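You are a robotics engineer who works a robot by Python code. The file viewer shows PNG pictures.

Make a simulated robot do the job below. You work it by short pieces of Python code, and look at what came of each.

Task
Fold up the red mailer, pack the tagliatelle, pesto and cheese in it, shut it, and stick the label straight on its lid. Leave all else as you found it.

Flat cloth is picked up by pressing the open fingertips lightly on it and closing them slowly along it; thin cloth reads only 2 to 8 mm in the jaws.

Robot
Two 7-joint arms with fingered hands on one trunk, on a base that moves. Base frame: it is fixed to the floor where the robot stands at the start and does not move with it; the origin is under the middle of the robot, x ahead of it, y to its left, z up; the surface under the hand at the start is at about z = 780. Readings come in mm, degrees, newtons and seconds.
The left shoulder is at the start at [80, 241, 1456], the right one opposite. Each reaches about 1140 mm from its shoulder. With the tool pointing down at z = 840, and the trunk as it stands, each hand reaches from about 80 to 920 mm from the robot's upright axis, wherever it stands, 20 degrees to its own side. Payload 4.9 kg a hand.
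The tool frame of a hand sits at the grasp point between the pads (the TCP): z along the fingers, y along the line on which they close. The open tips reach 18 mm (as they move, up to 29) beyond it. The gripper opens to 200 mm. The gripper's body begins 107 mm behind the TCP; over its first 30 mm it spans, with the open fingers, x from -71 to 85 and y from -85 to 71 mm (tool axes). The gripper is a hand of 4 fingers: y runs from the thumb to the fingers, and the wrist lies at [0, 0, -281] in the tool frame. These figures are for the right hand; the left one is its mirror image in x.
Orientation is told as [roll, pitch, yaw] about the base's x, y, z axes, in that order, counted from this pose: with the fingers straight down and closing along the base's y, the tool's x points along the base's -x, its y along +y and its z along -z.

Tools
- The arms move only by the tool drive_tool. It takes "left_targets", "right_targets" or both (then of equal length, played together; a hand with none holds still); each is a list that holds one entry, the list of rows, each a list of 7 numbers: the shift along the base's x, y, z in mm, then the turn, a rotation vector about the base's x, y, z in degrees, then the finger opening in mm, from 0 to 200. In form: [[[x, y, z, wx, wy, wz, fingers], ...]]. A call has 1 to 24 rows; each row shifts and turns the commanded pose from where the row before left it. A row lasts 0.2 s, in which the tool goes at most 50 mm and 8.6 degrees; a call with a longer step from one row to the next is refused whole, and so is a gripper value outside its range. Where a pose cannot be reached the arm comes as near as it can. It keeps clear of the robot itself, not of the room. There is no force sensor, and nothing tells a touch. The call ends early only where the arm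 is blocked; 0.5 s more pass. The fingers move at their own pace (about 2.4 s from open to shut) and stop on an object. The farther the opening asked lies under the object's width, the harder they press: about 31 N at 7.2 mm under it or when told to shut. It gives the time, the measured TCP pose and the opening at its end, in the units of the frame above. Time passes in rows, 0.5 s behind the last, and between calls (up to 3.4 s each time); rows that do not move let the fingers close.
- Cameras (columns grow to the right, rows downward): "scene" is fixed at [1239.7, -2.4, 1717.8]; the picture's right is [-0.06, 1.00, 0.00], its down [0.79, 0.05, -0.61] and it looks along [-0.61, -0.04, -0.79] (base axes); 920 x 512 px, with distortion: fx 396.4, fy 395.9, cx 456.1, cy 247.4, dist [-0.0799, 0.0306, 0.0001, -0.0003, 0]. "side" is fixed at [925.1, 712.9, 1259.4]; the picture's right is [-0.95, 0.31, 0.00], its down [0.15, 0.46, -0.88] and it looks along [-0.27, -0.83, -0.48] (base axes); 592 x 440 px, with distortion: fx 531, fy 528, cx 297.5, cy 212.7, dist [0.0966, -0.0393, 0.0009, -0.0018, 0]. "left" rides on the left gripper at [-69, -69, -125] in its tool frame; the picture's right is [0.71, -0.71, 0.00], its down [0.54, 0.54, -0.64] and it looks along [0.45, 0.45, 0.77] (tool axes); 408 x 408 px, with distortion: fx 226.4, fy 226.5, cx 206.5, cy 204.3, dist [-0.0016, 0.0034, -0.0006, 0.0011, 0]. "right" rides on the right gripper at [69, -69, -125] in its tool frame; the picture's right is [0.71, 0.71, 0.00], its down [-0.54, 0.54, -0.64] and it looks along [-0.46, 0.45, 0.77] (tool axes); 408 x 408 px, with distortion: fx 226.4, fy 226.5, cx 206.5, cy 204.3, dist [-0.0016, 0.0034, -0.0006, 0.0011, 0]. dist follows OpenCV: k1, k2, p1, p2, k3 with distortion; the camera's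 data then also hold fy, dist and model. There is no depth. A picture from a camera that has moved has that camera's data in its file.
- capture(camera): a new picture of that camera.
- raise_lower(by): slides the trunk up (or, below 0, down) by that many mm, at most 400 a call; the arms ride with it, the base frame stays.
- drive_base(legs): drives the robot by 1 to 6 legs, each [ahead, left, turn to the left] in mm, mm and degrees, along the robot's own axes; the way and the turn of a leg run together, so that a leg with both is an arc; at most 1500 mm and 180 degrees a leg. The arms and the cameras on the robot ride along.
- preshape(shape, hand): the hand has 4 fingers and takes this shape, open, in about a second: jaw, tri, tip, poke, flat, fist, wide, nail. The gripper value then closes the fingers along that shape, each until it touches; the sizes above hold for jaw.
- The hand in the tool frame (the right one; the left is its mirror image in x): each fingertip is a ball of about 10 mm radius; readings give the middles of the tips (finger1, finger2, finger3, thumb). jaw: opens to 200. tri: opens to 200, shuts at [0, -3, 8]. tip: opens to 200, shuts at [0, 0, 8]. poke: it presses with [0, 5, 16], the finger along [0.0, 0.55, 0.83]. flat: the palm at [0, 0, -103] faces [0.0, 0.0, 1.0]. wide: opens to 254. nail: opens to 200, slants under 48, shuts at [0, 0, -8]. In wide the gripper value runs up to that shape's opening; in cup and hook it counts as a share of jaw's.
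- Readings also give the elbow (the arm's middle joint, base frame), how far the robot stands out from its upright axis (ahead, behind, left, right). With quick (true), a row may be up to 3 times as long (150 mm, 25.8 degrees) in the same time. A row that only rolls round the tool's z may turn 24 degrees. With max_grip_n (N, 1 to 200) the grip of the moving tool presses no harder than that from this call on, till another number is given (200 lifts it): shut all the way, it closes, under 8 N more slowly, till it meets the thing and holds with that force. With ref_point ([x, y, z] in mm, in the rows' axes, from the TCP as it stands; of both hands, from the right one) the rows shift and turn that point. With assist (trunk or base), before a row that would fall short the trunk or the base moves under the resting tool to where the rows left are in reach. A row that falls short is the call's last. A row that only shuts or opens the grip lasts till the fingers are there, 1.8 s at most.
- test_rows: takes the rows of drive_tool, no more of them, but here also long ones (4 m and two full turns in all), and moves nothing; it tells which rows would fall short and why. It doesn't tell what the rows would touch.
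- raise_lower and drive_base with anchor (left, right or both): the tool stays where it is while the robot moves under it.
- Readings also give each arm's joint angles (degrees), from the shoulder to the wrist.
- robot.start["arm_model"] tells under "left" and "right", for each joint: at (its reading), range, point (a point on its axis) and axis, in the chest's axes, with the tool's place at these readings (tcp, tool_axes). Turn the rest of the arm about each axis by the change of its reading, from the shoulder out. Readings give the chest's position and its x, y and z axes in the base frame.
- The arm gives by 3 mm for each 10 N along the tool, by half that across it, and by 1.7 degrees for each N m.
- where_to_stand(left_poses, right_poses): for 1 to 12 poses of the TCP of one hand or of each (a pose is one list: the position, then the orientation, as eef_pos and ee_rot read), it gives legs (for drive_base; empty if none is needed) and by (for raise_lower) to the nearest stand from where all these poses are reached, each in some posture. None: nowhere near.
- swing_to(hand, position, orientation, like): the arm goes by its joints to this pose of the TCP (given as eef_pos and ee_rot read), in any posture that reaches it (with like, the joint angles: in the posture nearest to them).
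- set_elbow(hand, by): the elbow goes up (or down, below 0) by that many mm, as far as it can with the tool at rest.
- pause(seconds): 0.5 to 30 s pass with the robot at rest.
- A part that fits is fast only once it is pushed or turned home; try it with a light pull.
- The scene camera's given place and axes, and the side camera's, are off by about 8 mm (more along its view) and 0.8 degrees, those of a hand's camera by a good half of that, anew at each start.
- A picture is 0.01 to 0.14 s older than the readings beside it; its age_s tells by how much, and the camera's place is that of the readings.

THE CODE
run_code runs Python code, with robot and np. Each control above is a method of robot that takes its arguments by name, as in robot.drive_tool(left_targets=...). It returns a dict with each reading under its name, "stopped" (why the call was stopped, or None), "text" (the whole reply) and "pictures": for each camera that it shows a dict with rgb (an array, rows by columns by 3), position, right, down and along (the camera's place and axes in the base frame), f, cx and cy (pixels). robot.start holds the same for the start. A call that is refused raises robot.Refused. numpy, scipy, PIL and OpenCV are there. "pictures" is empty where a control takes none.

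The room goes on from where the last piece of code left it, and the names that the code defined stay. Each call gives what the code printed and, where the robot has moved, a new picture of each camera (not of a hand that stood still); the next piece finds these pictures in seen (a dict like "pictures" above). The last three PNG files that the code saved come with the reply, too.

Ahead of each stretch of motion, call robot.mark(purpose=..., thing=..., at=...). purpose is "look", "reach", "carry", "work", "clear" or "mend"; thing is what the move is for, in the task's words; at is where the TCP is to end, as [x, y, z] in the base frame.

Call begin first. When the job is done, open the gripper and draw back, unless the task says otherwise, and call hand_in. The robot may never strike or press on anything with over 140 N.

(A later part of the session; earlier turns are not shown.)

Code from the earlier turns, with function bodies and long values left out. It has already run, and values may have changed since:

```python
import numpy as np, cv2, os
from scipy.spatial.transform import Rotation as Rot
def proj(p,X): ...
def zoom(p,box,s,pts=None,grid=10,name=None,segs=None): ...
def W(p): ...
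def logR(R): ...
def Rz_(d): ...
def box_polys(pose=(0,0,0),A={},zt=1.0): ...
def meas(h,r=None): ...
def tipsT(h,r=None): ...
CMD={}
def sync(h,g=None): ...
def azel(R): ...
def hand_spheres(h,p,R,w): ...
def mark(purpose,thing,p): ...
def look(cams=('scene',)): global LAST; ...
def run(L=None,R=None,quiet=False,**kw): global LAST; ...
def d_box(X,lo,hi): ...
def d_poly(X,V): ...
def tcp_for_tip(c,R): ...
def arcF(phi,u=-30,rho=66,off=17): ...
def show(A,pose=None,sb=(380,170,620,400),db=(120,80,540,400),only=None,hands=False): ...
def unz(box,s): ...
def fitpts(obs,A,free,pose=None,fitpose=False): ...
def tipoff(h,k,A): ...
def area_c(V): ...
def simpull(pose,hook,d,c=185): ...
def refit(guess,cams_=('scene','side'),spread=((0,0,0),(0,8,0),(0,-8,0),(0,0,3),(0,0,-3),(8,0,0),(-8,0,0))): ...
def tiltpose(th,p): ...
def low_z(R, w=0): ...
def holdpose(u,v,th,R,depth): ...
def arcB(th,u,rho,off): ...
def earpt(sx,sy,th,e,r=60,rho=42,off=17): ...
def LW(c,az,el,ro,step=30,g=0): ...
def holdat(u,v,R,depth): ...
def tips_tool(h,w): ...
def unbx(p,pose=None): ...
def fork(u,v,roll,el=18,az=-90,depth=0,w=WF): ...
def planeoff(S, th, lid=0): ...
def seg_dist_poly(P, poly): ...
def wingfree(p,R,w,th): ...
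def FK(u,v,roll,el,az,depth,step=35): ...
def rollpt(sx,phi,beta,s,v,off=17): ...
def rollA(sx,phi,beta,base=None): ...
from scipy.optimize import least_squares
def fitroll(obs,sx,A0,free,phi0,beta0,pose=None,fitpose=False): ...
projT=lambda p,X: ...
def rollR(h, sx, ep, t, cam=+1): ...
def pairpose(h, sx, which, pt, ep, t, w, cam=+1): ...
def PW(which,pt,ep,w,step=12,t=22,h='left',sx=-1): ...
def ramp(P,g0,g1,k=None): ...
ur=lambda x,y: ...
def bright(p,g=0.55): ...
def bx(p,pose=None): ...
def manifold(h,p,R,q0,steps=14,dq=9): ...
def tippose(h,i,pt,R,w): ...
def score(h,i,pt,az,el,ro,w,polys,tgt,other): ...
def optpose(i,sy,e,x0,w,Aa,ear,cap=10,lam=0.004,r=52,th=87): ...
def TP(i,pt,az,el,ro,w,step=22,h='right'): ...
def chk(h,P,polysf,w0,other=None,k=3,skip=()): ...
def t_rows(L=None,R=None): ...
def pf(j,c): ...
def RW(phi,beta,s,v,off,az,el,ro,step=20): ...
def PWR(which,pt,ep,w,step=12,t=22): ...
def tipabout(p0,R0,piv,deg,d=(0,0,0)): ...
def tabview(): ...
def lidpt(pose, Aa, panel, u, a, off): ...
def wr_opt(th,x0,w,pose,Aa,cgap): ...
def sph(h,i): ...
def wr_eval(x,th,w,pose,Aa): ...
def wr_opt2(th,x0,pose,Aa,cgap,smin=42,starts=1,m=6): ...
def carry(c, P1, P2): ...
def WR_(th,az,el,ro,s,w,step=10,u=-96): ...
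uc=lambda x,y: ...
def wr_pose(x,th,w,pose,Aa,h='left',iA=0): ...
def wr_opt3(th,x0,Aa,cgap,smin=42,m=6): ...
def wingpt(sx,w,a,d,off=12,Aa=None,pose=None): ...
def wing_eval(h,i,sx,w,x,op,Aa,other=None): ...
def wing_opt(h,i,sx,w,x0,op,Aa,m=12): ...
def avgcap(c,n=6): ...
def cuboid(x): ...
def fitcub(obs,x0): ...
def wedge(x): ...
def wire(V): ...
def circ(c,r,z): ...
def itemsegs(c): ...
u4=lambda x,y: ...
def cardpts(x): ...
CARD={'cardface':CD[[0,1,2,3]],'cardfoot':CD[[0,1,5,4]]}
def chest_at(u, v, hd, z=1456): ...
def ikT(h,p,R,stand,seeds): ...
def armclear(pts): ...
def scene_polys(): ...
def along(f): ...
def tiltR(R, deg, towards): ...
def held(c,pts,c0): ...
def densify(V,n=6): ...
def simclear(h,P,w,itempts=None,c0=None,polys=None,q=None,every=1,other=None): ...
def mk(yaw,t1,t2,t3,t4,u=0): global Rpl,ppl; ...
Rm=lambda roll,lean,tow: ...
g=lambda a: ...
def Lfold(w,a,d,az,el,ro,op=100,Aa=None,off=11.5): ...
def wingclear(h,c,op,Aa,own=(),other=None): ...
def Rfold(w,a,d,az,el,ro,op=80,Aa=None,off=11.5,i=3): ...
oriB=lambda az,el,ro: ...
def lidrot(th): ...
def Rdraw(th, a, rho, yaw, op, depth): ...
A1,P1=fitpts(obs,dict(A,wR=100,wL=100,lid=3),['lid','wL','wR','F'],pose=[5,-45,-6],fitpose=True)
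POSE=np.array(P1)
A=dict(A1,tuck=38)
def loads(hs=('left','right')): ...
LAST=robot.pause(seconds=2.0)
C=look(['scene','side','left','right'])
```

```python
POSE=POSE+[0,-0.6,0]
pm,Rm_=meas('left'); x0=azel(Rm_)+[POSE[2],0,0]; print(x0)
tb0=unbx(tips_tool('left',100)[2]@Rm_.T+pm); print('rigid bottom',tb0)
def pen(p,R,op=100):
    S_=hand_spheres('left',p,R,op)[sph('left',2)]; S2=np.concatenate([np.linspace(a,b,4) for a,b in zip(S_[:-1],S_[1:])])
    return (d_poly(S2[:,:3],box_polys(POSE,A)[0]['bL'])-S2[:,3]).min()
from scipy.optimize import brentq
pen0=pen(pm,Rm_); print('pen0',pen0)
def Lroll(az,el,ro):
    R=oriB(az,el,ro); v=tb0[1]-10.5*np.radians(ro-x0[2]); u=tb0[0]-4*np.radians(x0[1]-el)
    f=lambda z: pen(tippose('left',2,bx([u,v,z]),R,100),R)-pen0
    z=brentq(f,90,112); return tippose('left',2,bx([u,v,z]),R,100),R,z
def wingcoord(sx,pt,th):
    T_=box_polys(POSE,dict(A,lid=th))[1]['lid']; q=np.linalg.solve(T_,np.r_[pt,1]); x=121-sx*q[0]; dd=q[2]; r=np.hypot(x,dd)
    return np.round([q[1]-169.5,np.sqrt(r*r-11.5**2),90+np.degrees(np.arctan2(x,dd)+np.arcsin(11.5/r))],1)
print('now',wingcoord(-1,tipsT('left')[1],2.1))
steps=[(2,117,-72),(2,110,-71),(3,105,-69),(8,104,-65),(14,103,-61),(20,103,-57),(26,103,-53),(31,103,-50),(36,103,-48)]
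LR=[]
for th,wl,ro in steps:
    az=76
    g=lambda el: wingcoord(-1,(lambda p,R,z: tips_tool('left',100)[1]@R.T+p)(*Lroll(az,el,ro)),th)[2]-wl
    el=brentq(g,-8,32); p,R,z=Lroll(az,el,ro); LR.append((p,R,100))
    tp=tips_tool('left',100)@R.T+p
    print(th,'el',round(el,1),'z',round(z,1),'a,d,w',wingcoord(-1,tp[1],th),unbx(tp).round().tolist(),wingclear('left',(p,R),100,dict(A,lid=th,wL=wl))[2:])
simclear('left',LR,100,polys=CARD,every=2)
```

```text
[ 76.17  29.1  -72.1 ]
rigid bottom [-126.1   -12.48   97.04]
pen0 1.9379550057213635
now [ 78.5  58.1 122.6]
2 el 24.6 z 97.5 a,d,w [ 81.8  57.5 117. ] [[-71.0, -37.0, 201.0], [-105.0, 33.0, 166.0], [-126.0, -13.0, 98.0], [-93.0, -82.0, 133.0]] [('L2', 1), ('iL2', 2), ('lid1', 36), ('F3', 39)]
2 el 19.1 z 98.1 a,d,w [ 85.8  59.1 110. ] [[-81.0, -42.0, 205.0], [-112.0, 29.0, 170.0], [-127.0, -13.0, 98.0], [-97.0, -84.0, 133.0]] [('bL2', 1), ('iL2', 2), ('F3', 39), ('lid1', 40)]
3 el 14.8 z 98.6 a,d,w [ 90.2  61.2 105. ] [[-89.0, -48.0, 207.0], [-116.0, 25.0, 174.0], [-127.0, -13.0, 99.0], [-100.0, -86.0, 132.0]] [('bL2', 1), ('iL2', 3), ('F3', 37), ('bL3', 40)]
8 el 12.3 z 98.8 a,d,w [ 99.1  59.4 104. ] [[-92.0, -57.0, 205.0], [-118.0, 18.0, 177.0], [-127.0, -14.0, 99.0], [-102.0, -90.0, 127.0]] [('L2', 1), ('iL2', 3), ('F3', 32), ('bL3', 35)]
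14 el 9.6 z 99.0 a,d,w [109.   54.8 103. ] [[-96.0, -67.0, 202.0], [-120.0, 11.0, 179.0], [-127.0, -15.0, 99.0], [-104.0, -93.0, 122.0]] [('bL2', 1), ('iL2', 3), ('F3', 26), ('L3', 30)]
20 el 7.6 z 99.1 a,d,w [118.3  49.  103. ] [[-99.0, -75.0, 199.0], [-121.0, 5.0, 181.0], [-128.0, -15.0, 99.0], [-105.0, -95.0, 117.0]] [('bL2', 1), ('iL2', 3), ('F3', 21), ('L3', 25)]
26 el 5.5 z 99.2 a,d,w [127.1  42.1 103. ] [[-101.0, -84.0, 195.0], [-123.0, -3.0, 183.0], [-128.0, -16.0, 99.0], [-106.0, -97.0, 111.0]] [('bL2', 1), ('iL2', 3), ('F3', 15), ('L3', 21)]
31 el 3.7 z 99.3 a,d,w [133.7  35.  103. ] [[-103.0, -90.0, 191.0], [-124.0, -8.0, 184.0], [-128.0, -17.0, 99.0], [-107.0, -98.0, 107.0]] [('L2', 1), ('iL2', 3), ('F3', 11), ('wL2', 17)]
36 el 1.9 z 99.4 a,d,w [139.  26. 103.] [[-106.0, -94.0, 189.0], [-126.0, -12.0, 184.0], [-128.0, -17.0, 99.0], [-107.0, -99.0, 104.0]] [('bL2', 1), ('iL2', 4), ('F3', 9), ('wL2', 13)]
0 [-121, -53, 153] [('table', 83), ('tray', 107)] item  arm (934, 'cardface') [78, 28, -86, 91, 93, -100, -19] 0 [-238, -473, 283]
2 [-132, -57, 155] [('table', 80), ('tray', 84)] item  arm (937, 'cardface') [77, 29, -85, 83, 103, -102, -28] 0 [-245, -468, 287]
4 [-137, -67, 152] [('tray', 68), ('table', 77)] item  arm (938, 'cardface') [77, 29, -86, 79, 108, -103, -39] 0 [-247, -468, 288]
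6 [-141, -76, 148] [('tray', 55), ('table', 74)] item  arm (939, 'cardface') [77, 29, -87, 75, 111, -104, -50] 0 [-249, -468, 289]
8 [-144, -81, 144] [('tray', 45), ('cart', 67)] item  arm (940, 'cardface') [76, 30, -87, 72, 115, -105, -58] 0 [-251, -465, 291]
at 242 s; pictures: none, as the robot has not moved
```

```python
def Rdraw(th,a,rho,yaw,el,depth,op=75,off=-11.5):
    Aa=dict(A,lid=th); R=lidrot(th-2)@oriB(yaw,el,rho)
    return (tippose('right',1,lidpt(POSE,Aa,'lid',depth,a,off),R,op),R,op)
sync('right',75)
spec=[(2,143,28.5,-103,4,125,-13),(2,144,29,-101,6,116,-14),(3,145,30,-99,8,111,-13),(8,146,32,-99,8,111,-11.5),(14,147,33,-99,8,111,-11.5),(20,148,33,-99,8,111,-11.5),(26,149,33,-99,8,111,-11.5),(31,150,33,-99,8,111,-11.5),(36,150,33,-99,8,111,-11.5),
      (42,150,32,-100,10,110,-11.5),(48,150,31,-103,15,108,-11.5),(54,150,30,-106,21,106,-11.5)]
RD=[]
for th,a,rho,yaw,el,dep,off in spec:
    c=Rdraw(th,a,rho,yaw,el,dep,off=off); RD.append(c); tp=tips_tool('right',75)@c[1].T+c[0]
    print(th,'UF',wingcoord(1,tp[0],th),'LF',wingcoord(1,tp[3],th),unbx(tp).round().tolist(),[x for x in wingclear('right',c,75,dict(A,lid=th,wR=101)) if x[0][:2]!='wR'], azel(c[1]))
simclear('right',RD,75,polys=CARD,every=2)
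dp=CMD['left'][0]-pm+[0,0,-1]; dR=CMD['left'][1]@Rm_.T
LRc=[(p+dp,dR@R,100) for p,R,_ in LR]
t_rows(L=LRc,R=RD[:9])
```

```text
2 UF [124.   52.   80.7] LF [59.7 34.  75.1] [[141.0, 39.0, 208.0], [125.0, 102.0, 227.0], [125.0, 122.0, 163.0], [141.0, 59.0, 144.0]] [('lid1', 2), ('tuck1', 18), ('lid2', 21)] [-95.6   4.   28.5]
2 UF [125.6  48.5  92.7] LF [61.4 29.9 88.4] [[130.0, 40.0, 210.0], [116.0, 103.0, 228.0], [119.0, 122.0, 164.0], [133.0, 59.0, 146.0]] [('lid1', 2), ('tuck1', 15), ('lid3', 20)] [-93.6   6.   29. ]
3 UF [127.8  49.5 100.2] LF [63.5 31.2 95. ] [[124.0, 36.0, 211.0], [111.0, 99.0, 230.0], [117.0, 119.0, 166.0], [130.0, 56.0, 147.0]] [('lid1', 1), ('tuck1', 12), ('lid2', 20)] [-91.4   8.2  29. ]
8 UF [131.   51.6 100.1] LF [66.2 35.7 94. ] [[123.0, 23.0, 209.0], [111.0, 85.0, 231.0], [118.0, 108.0, 168.0], [130.0, 46.0, 146.0]] [('lid1', 0), ('tuck1', 11), ('lid2', 16)] [-90.7   8.9  26. ]
14 UF [133.2  51.9 100.1] LF [68.1 37.2 93.7] [[123.0, 9.0, 204.0], [111.0, 70.0, 231.0], [118.0, 98.0, 170.0], [130.0, 38.0, 143.0]] [('lid1', 0), ('tuck1', 10), ('lid2', 15)] [-89.7   9.7  21. ]
20 UF [134.2  51.9 100.1] LF [69.1 37.2 93.7] [[123.0, -3.0, 196.0], [111.0, 54.0, 229.0], [118.0, 89.0, 172.0], [130.0, 32.0, 138.0]] [('lid1', 0), ('tuck1', 10), ('lid2', 15)] [-88.7  10.4  14.9]
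26 UF [135.2  51.9 100.1] LF [70.1 37.2 93.7] [[123.0, -15.0, 186.0], [111.0, 39.0, 225.0], [118.0, 79.0, 172.0], [130.0, 26.0, 133.0]] [('lid1', 0), ('tuck1', 9), ('lid2', 15)] [-87.5  11.    8.8]
31 UF [136.2  51.9 100.1] LF [71.1 37.2 93.7] [[123.0, -24.0, 178.0], [111.0, 26.0, 221.0], [118.0, 71.0, 172.0], [130.0, 21.0, 128.0]] [('lid1', 0), ('tuck1', 8), ('lid2', 15)] [-86.6  11.4   3.8]
36 UF [136.2  51.9 100.1] LF [71.1 37.2 93.7] [[123.0, -31.0, 168.0], [111.0, 15.0, 215.0], [118.0, 64.0, 170.0], [130.0, 18.0, 122.0]] [('lid1', 0), ('tuck1', 8), ('lid2', 15)] [-85.5  11.7  -1.3]
42 UF [135.1  51.3  99.4] LF [70.7 35.7 90. ] [[124.0, -38.0, 154.0], [110.0, 1.0, 207.0], [119.0, 56.0, 168.0], [133.0, 16.0, 116.0]] [('lid1', 0), ('tuck1', 8), ('lid2', 17)] [-83.7  14.1  -8.7]
48 UF [134.3  50.1  96.5] LF [71.3 34.6 77.8] [[127.0, -43.0, 141.0], [108.0, -11.0, 197.0], [121.0, 48.0, 167.0], [140.0, 16.0, 111.0]] [('lid1', 0), ('tuck1', 8), ('bR3', 16)] [-80.4  19.6 -17.1]
54 UF [133.8  48.6  93.1] LF [73.2 35.3 62.6] [[130.0, -47.0, 128.0], [106.0, -22.0, 186.0], [124.0, 40.0, 167.0], [147.0, 15.0, 109.0]] [('lid1', 0), ('tuck1', 7), ('R3', 17), ('bR3', 17)] [-74.7  25.1 -26.7]
0 [137, 23, 186] [('table', 110), ('cardface', 185)] item  arm (139, 'cardface') [-47, -34, 41, 110, 110, -61, -66] 0 [632, -294, 287]
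2 [124, 22, 190] [('table', 117), ('cardface', 200)] item  arm (157, 'cardface') [-47, -36, 38, 116, 104, -53, -60] 0 [646, -301, 295]
4 [121, -2, 188] [('table', 113), ('cardface', 208)] item  arm (173, 'cardface') [-44, -39, 33, 119, 101, -48, -66] 0 [657, -321, 305]
6 [119, -24, 181] [('table', 103), ('cardface', 217)] item  arm (191, 'cardface') [-41, -41, 28, 121, 98, -44, -78] 0 [662, -342, 313]
8 [117, -40, 170] [('table', 93), ('cardface', 224)] item  arm (204, 'cardface') [-38, -42, 23, 122, 96, -41, -89] 0 [663, -361, 319]
10 [118, -55, 157] [('table', 91), ('cardface', 254)] item  arm (234, 'cardface') [-38, -45, 18, 128, 76, -33, -87] 0 [680, -372, 334]
11 [119, -62, 151] [('table', 94), ('card', 282)] item  arm (266, 'cardface') [-34, -46, 13, 132, 56, -32, -80] 0 [671, -399, 339]
9 rows: every row is in reach
at 242 s; pictures: scene, side
```

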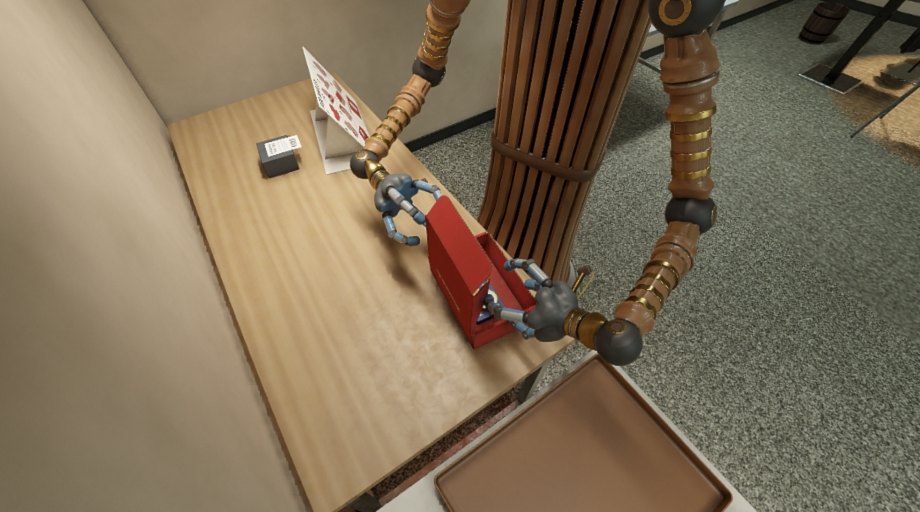

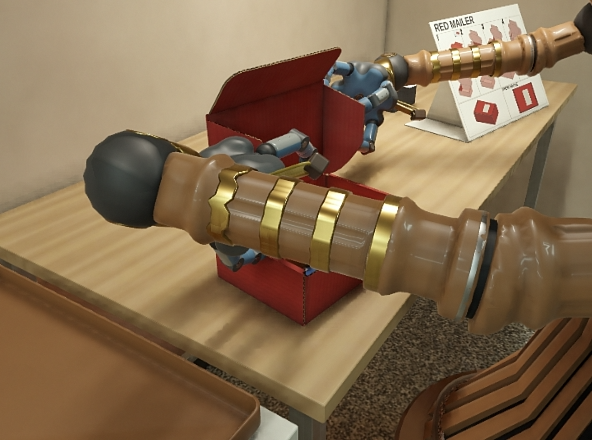

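```python
RD=[Rdraw(th,a-(4 if k else 1),rho,yaw,el,dep-(1.5 if k>1 else 0),off=off) for k,(th,a,rho,yaw,el,dep,off) in enumerate(spec)]
mark('work','red mailer',RD[8][0])
run(L=LRc[:5],R=RD[:5],quiet=True); loads(); print(LAST['stopped'])
C=look(['scene','side','left','right'])
show(dict(A,wR=102,wL=103,lid=14),POSE,sb=(400,180,560,360),db=(170,30,430,340),hands=True)
```

```text
left err [-10.4  -0.4   2.1] rot [0.8 2.  0.9] box tips [[-101.9, -66.7, 199.1], [-127.9, 9.9, 175.3], [-135.4, -20.2, 97.8], [-111.2, -94.3, 120.0]] defl [[0.2, -0.4, 0.7], [-0.1, -1.0, -0.0], [-3.5, -2.3, -0.2], [-0.3, -0.1, -0.2]]
right err [2.1 1.5 3.2] rot [ 0.5  1.  -0.5] box tips [[122.7, 12.3, 202.5], [111.7, 74.6, 231.0], [118.2, 101.2, 169.2], [129.5, 40.4, 141.7]] defl [[-0.5, 0.1, 0.7], [-2.2, 1.6, 0.1], [-0.6, -0.5, 0.1], [0.0, -0.6, 0.0]]
None
at 243 s; pictures: scene, right, left, side, a.png, b.png, c.png
```

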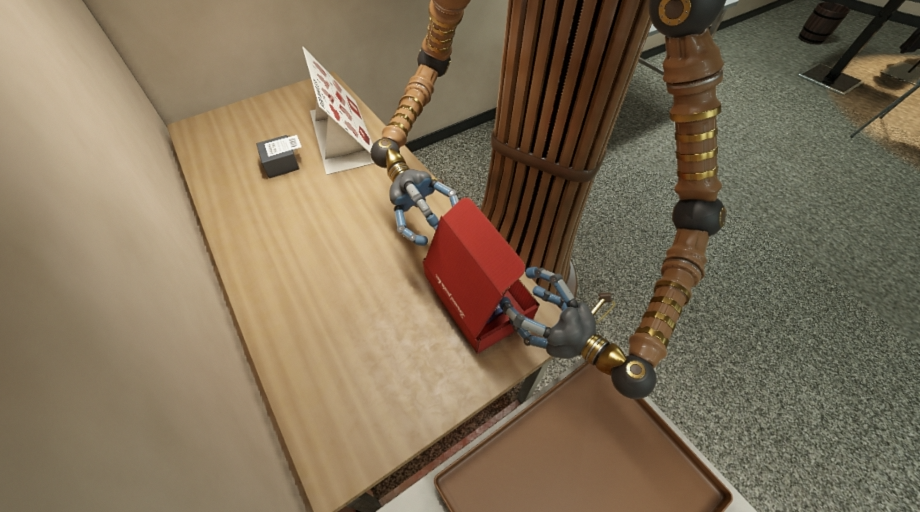

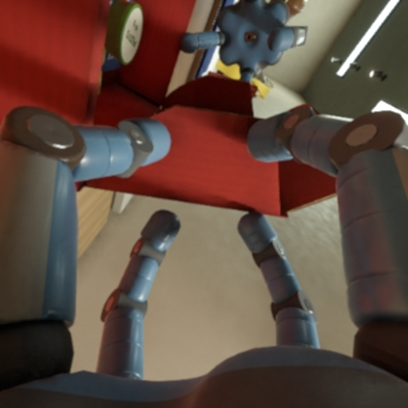

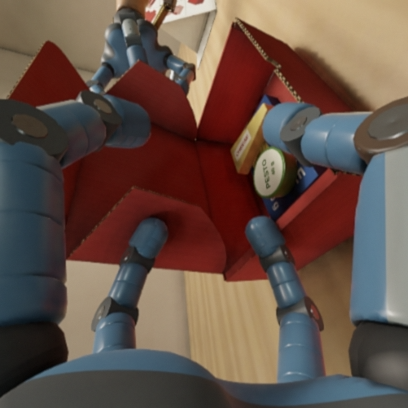

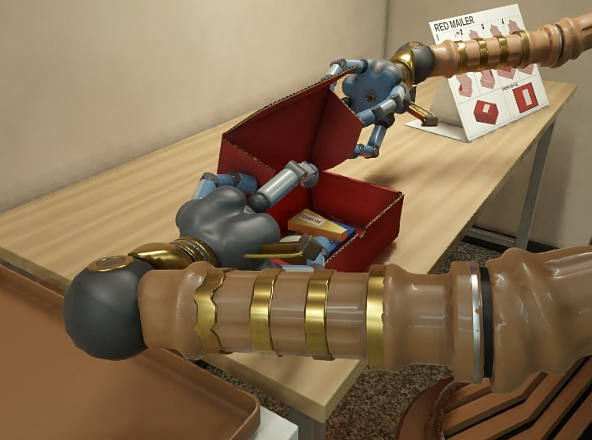

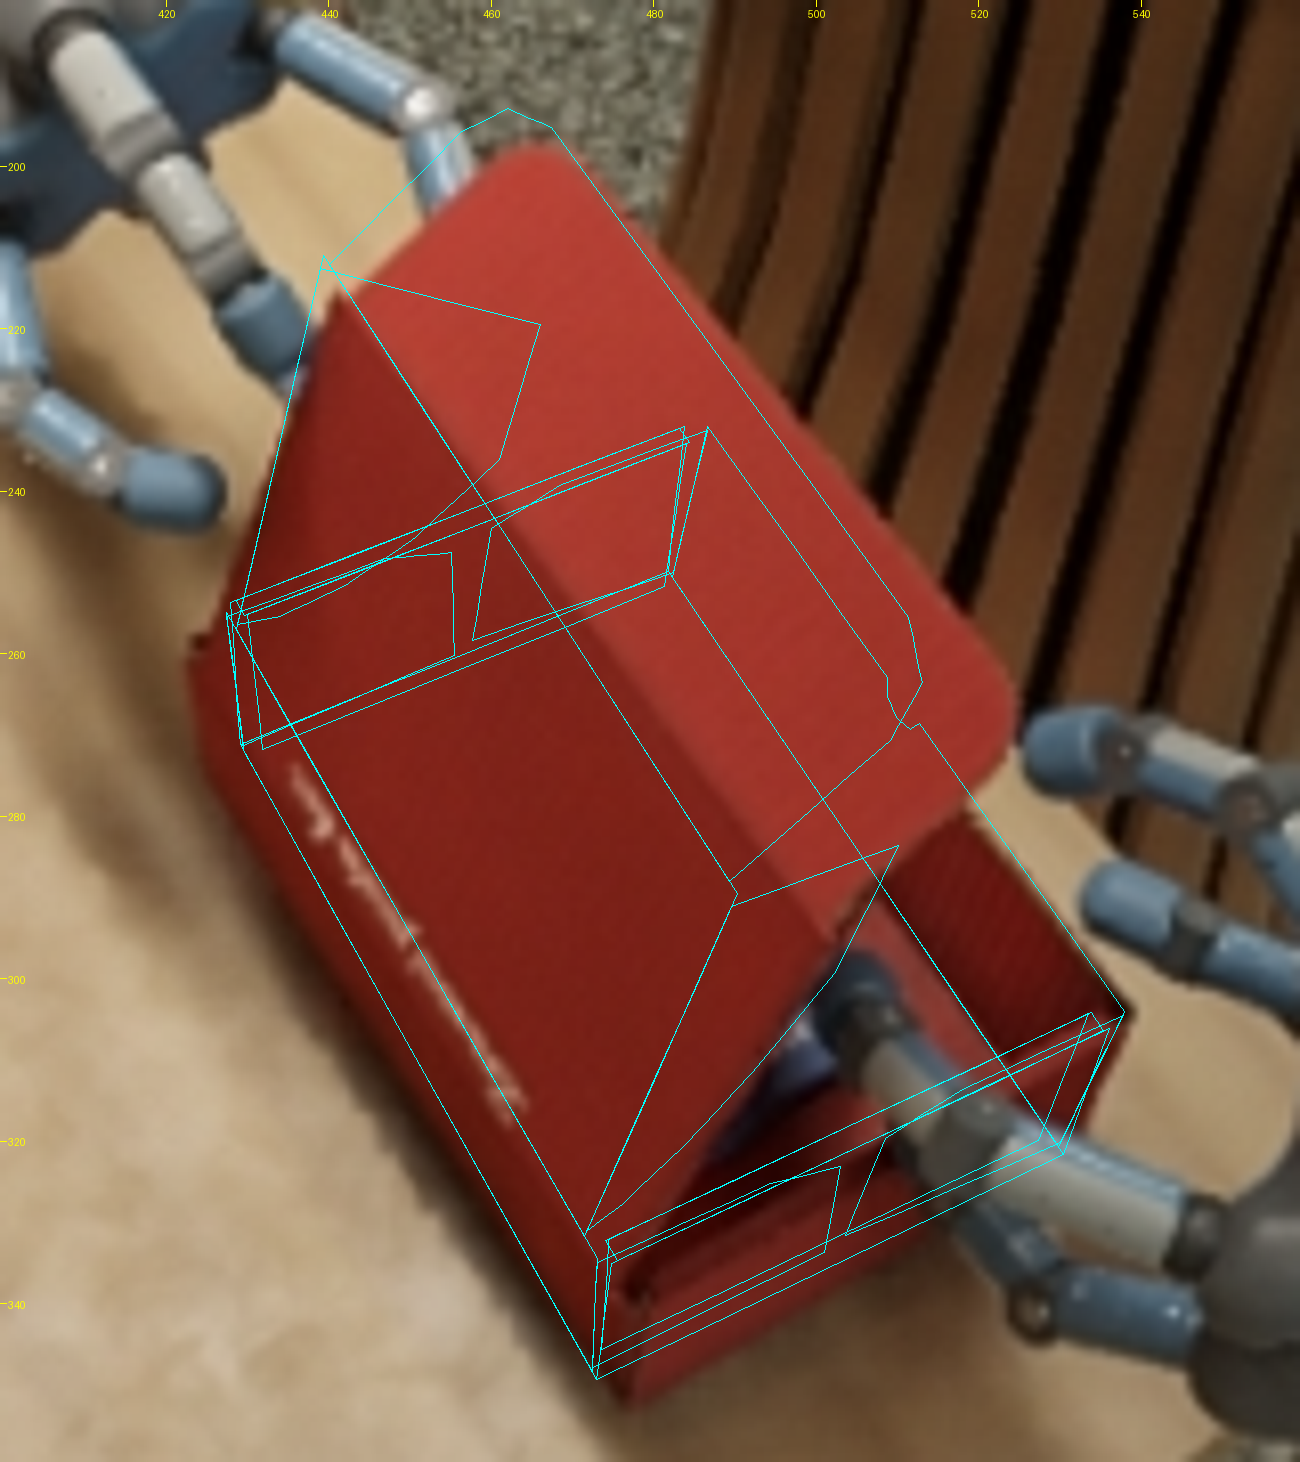

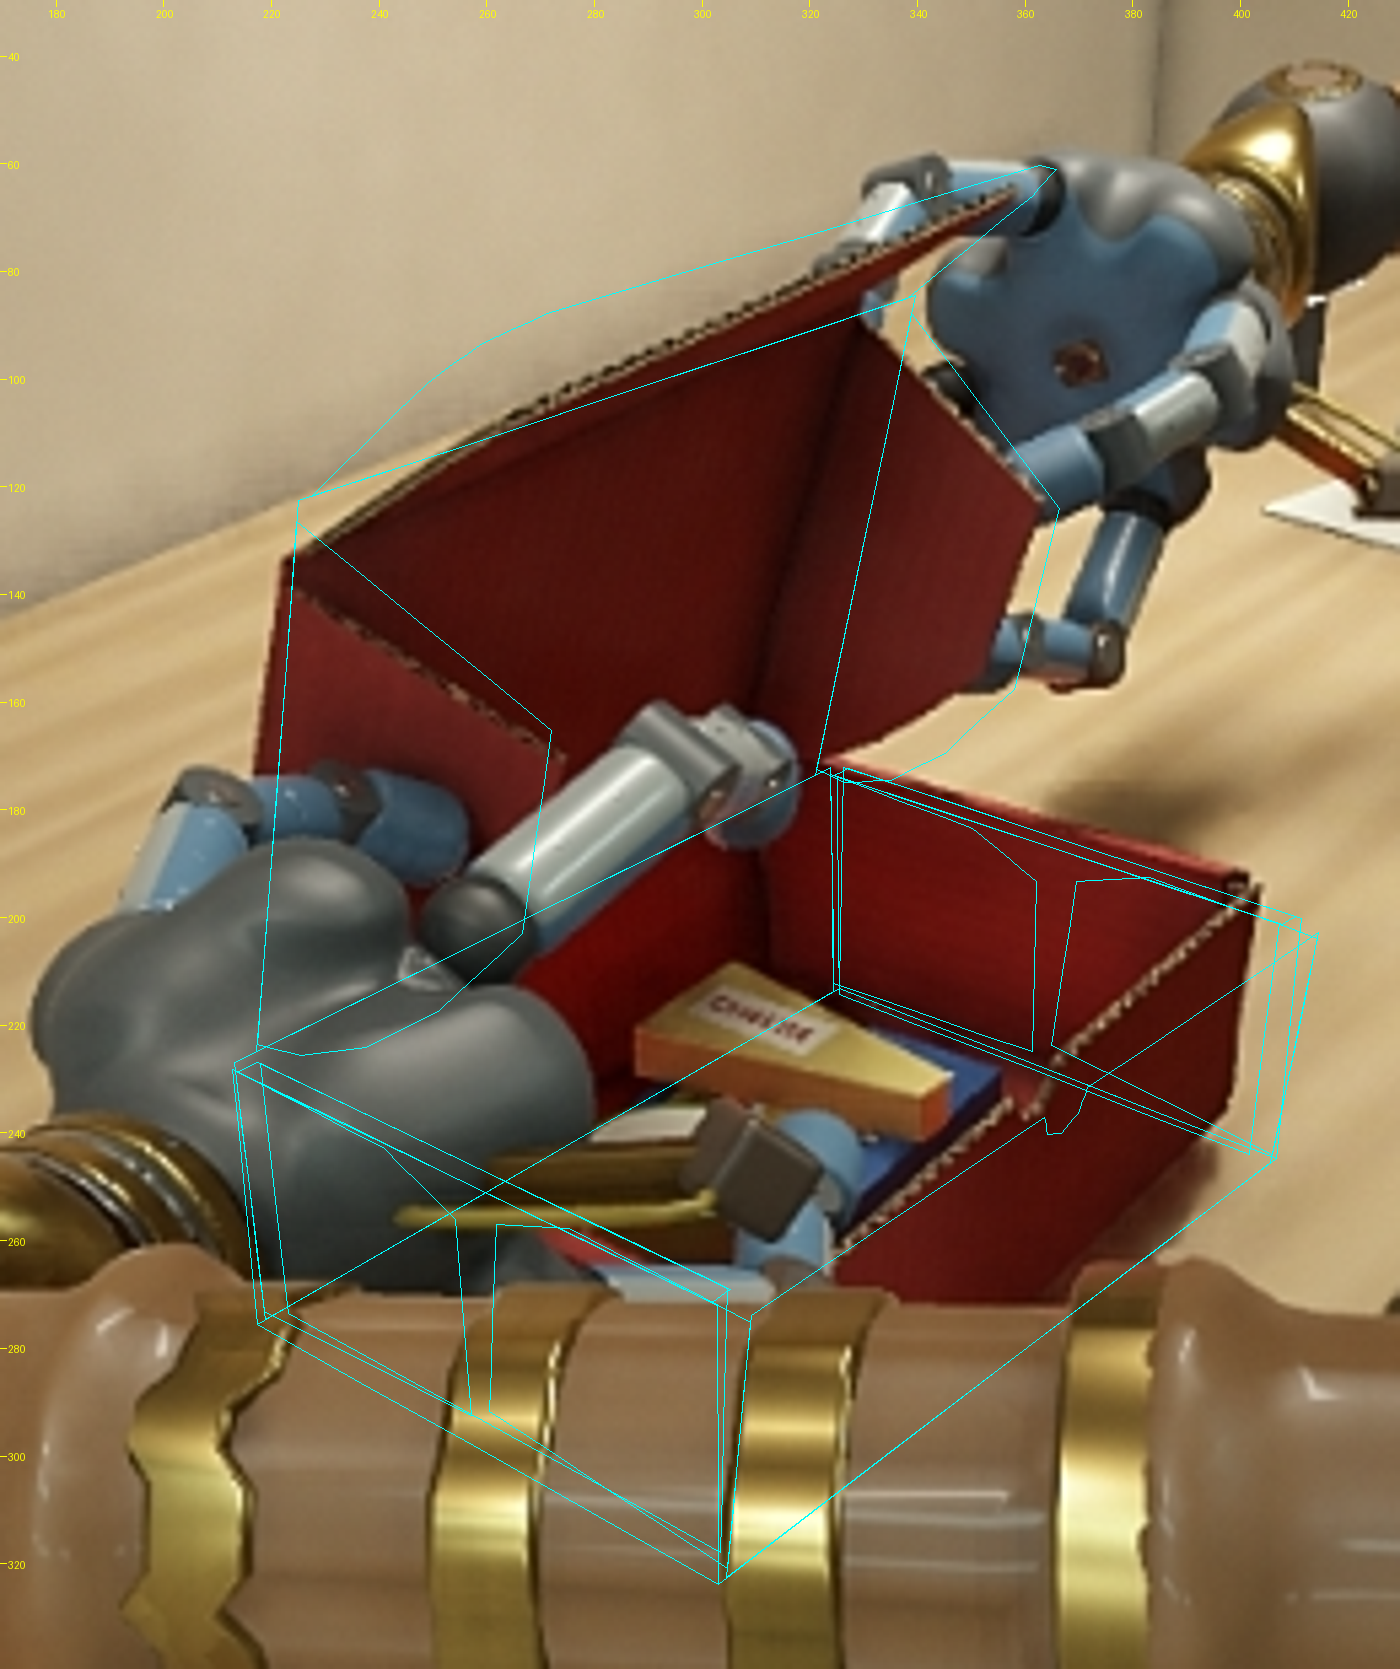

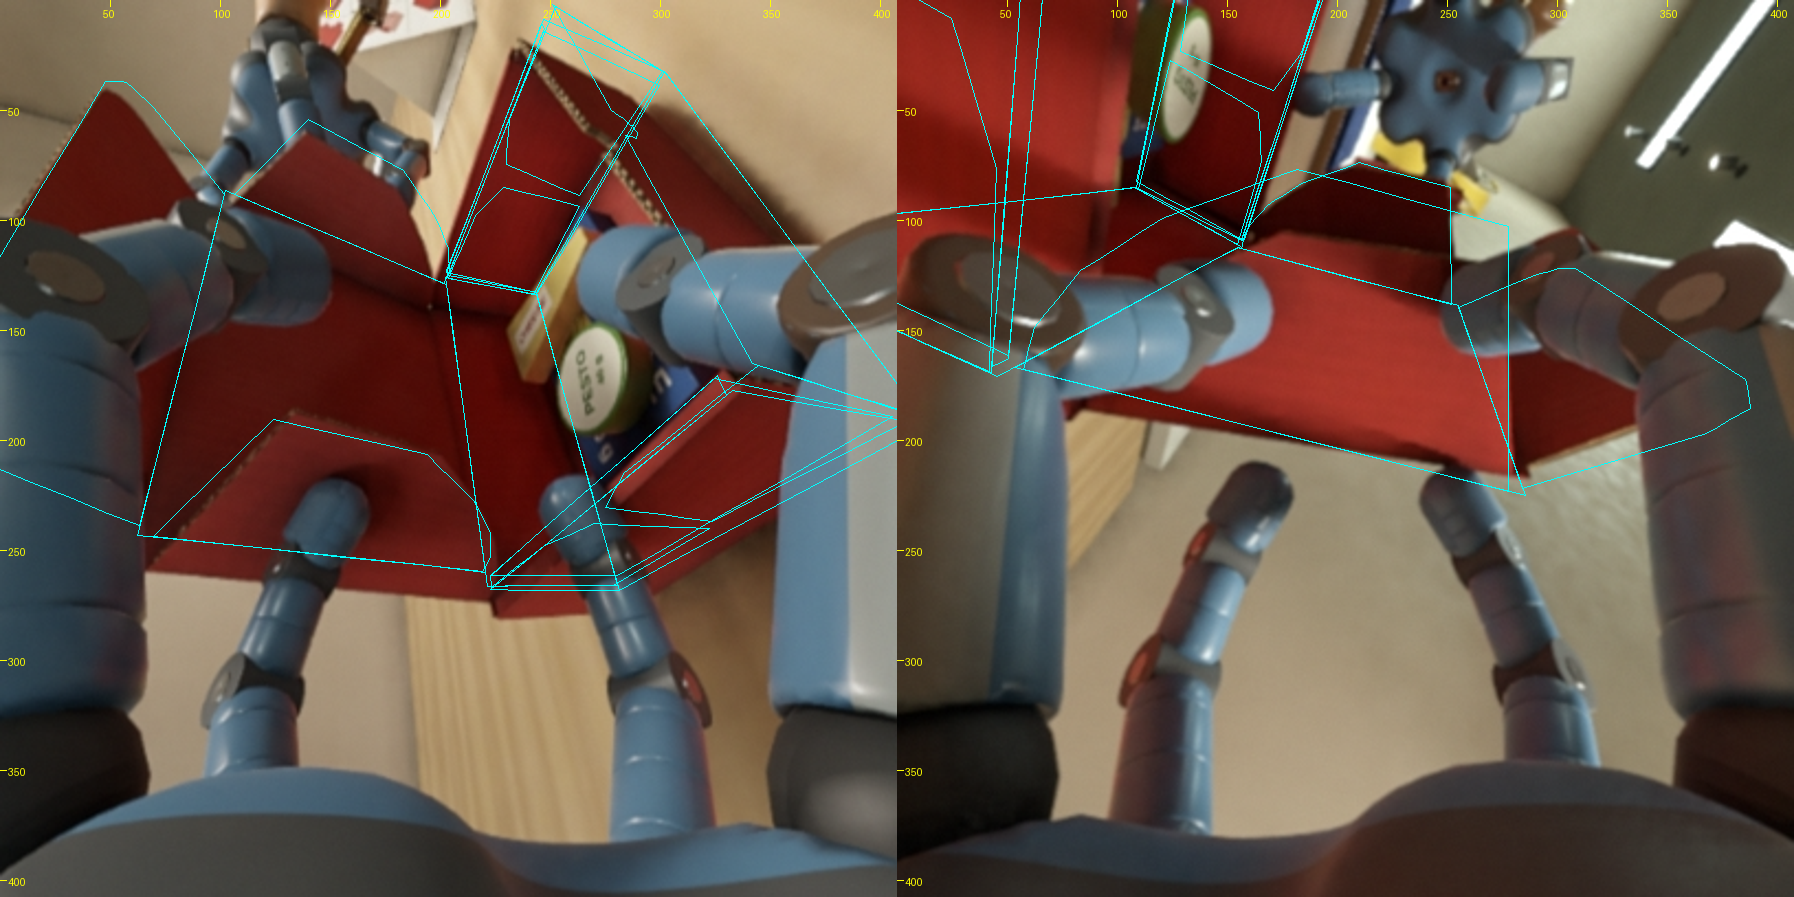

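```python
def fit6(obs,A,free,pose):
    def res(x):
        a=dict(A); a.update(zip(free,x)); n=len(free); _,Ts=box_polys((0,0,0),a)
        Rr=Rz_(x[n+2])@Rot.from_rotvec(np.radians([x[n+3],x[n+4],0])).as_matrix(); t=np.array([x[n],x[n+1],x[n+5]])
        return np.concatenate([proj(C[c],W(Rr@(Ts[k]@[xy[0],xy[1],0,1])[:3]+t))-uv for c,k,xy,uv in obs])
    s=least_squares(res,np.r_[[A[k] for k in free],pose,0,0,0],loss='soft_l1'); print(dict(zip(free,s.x.round(1).tolist())),'u,v,yaw,rx,ry,z',s.x[len(free):].round(1),s.fun.round(1))
obs=[('side','lid',(-121,337.5),np.array([222,133.5])),('side','wR',(196,305),np.array([363,123])),('side','F',(129,-169),np.array([403,194.5])),('side','base',(132,-86),np.array([398.5,235])),('side','wL',(-196,305),np.array([275,170])),
('scene','base',(-132,86),np.array([477,352.8])),('scene','lid',(121,337.5),np.array([441,215.3])),('scene','F',(-129,-169),np.array([538.7,304.3])),('scene','B',(129,169.5),np.array([423,258])),('scene','lid',(-121,337.5),np.array([502.5,296])),
('left','wL',(-196,305),np.array([132,186])),('left','wL',(-196,245),np.array([199.5,208])),('left','wR',(196,305),np.array([138,59])),('left','lid',(-121,170),np.array([223,273])),('left','lid',(121,170),np.array([195,139])),('left','F',(129,-169),np.array([238,18])),
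('right','wR',(196,245),np.array([176,104.5])),('right','lid',(121,337.5),np.array([288,216])),('right','wL',(-196,245),np.array([210,75])),('right','wL',(-196,305),np.array([251,85]))]
fit6(obs,dict(A,wR=95,wL=105,lid=18),['lid','wL','wR','F'],[-25,-40,-3])
A1,P1=fitpts(obs,dict(A,wR=95,wL=105,lid=18),['lid','wL','wR','F'],pose=[-25,-40,-3],fitpose=True)
show(A1,P1,sb=(400,180,560,360),db=(170,30,430,340),hands=True)
```

```text
{'lid': 18.3, 'wL': 115.9, 'wR': 86.7, 'F': 83.3} u,v,yaw,rx,ry,z [-17.8 -29.1  -2.5   0.6  -2.7   4.8] [-0.5 -1.2  1.2 -2.3  0.9 -0.  -2.7 -0.   0.1 -0.4 -1.   0.8  0.5  0.3  0.6  0.1  0.3  2.  -0.4 -0.7  0.8  0.5 -1.6 -3.3 -0.2 -0.7 -0.2  0.4 -1.   3.7 -0.7
  0.3  0.7 -1.7 -3.8  1.  -3.9 -1.4 -2.1 -4.3]
{'lid': 16.6, 'wL': 110.8, 'wR': 96.2, 'F': 87.7} [-22.9 -34.9  -3.9] [  1.3  -5.1   0.    4.    0.7   6.2  -0.    8.6  -0.3  -1.2   0.6   1.   -0.5   0.5   0.2   1.3   3.    2.9  -4.2  -3.2  -2.2   1.3  -1.4  -1.7   5.5   1.
   0.3  -1.4   6.3   0.7   7.3   1.8  -3.7 -19.7 -11.2   1.   -1.7  -3.7  -0.5  -4.5]
at 243 s; pictures: a.png, b.png, c.png
```

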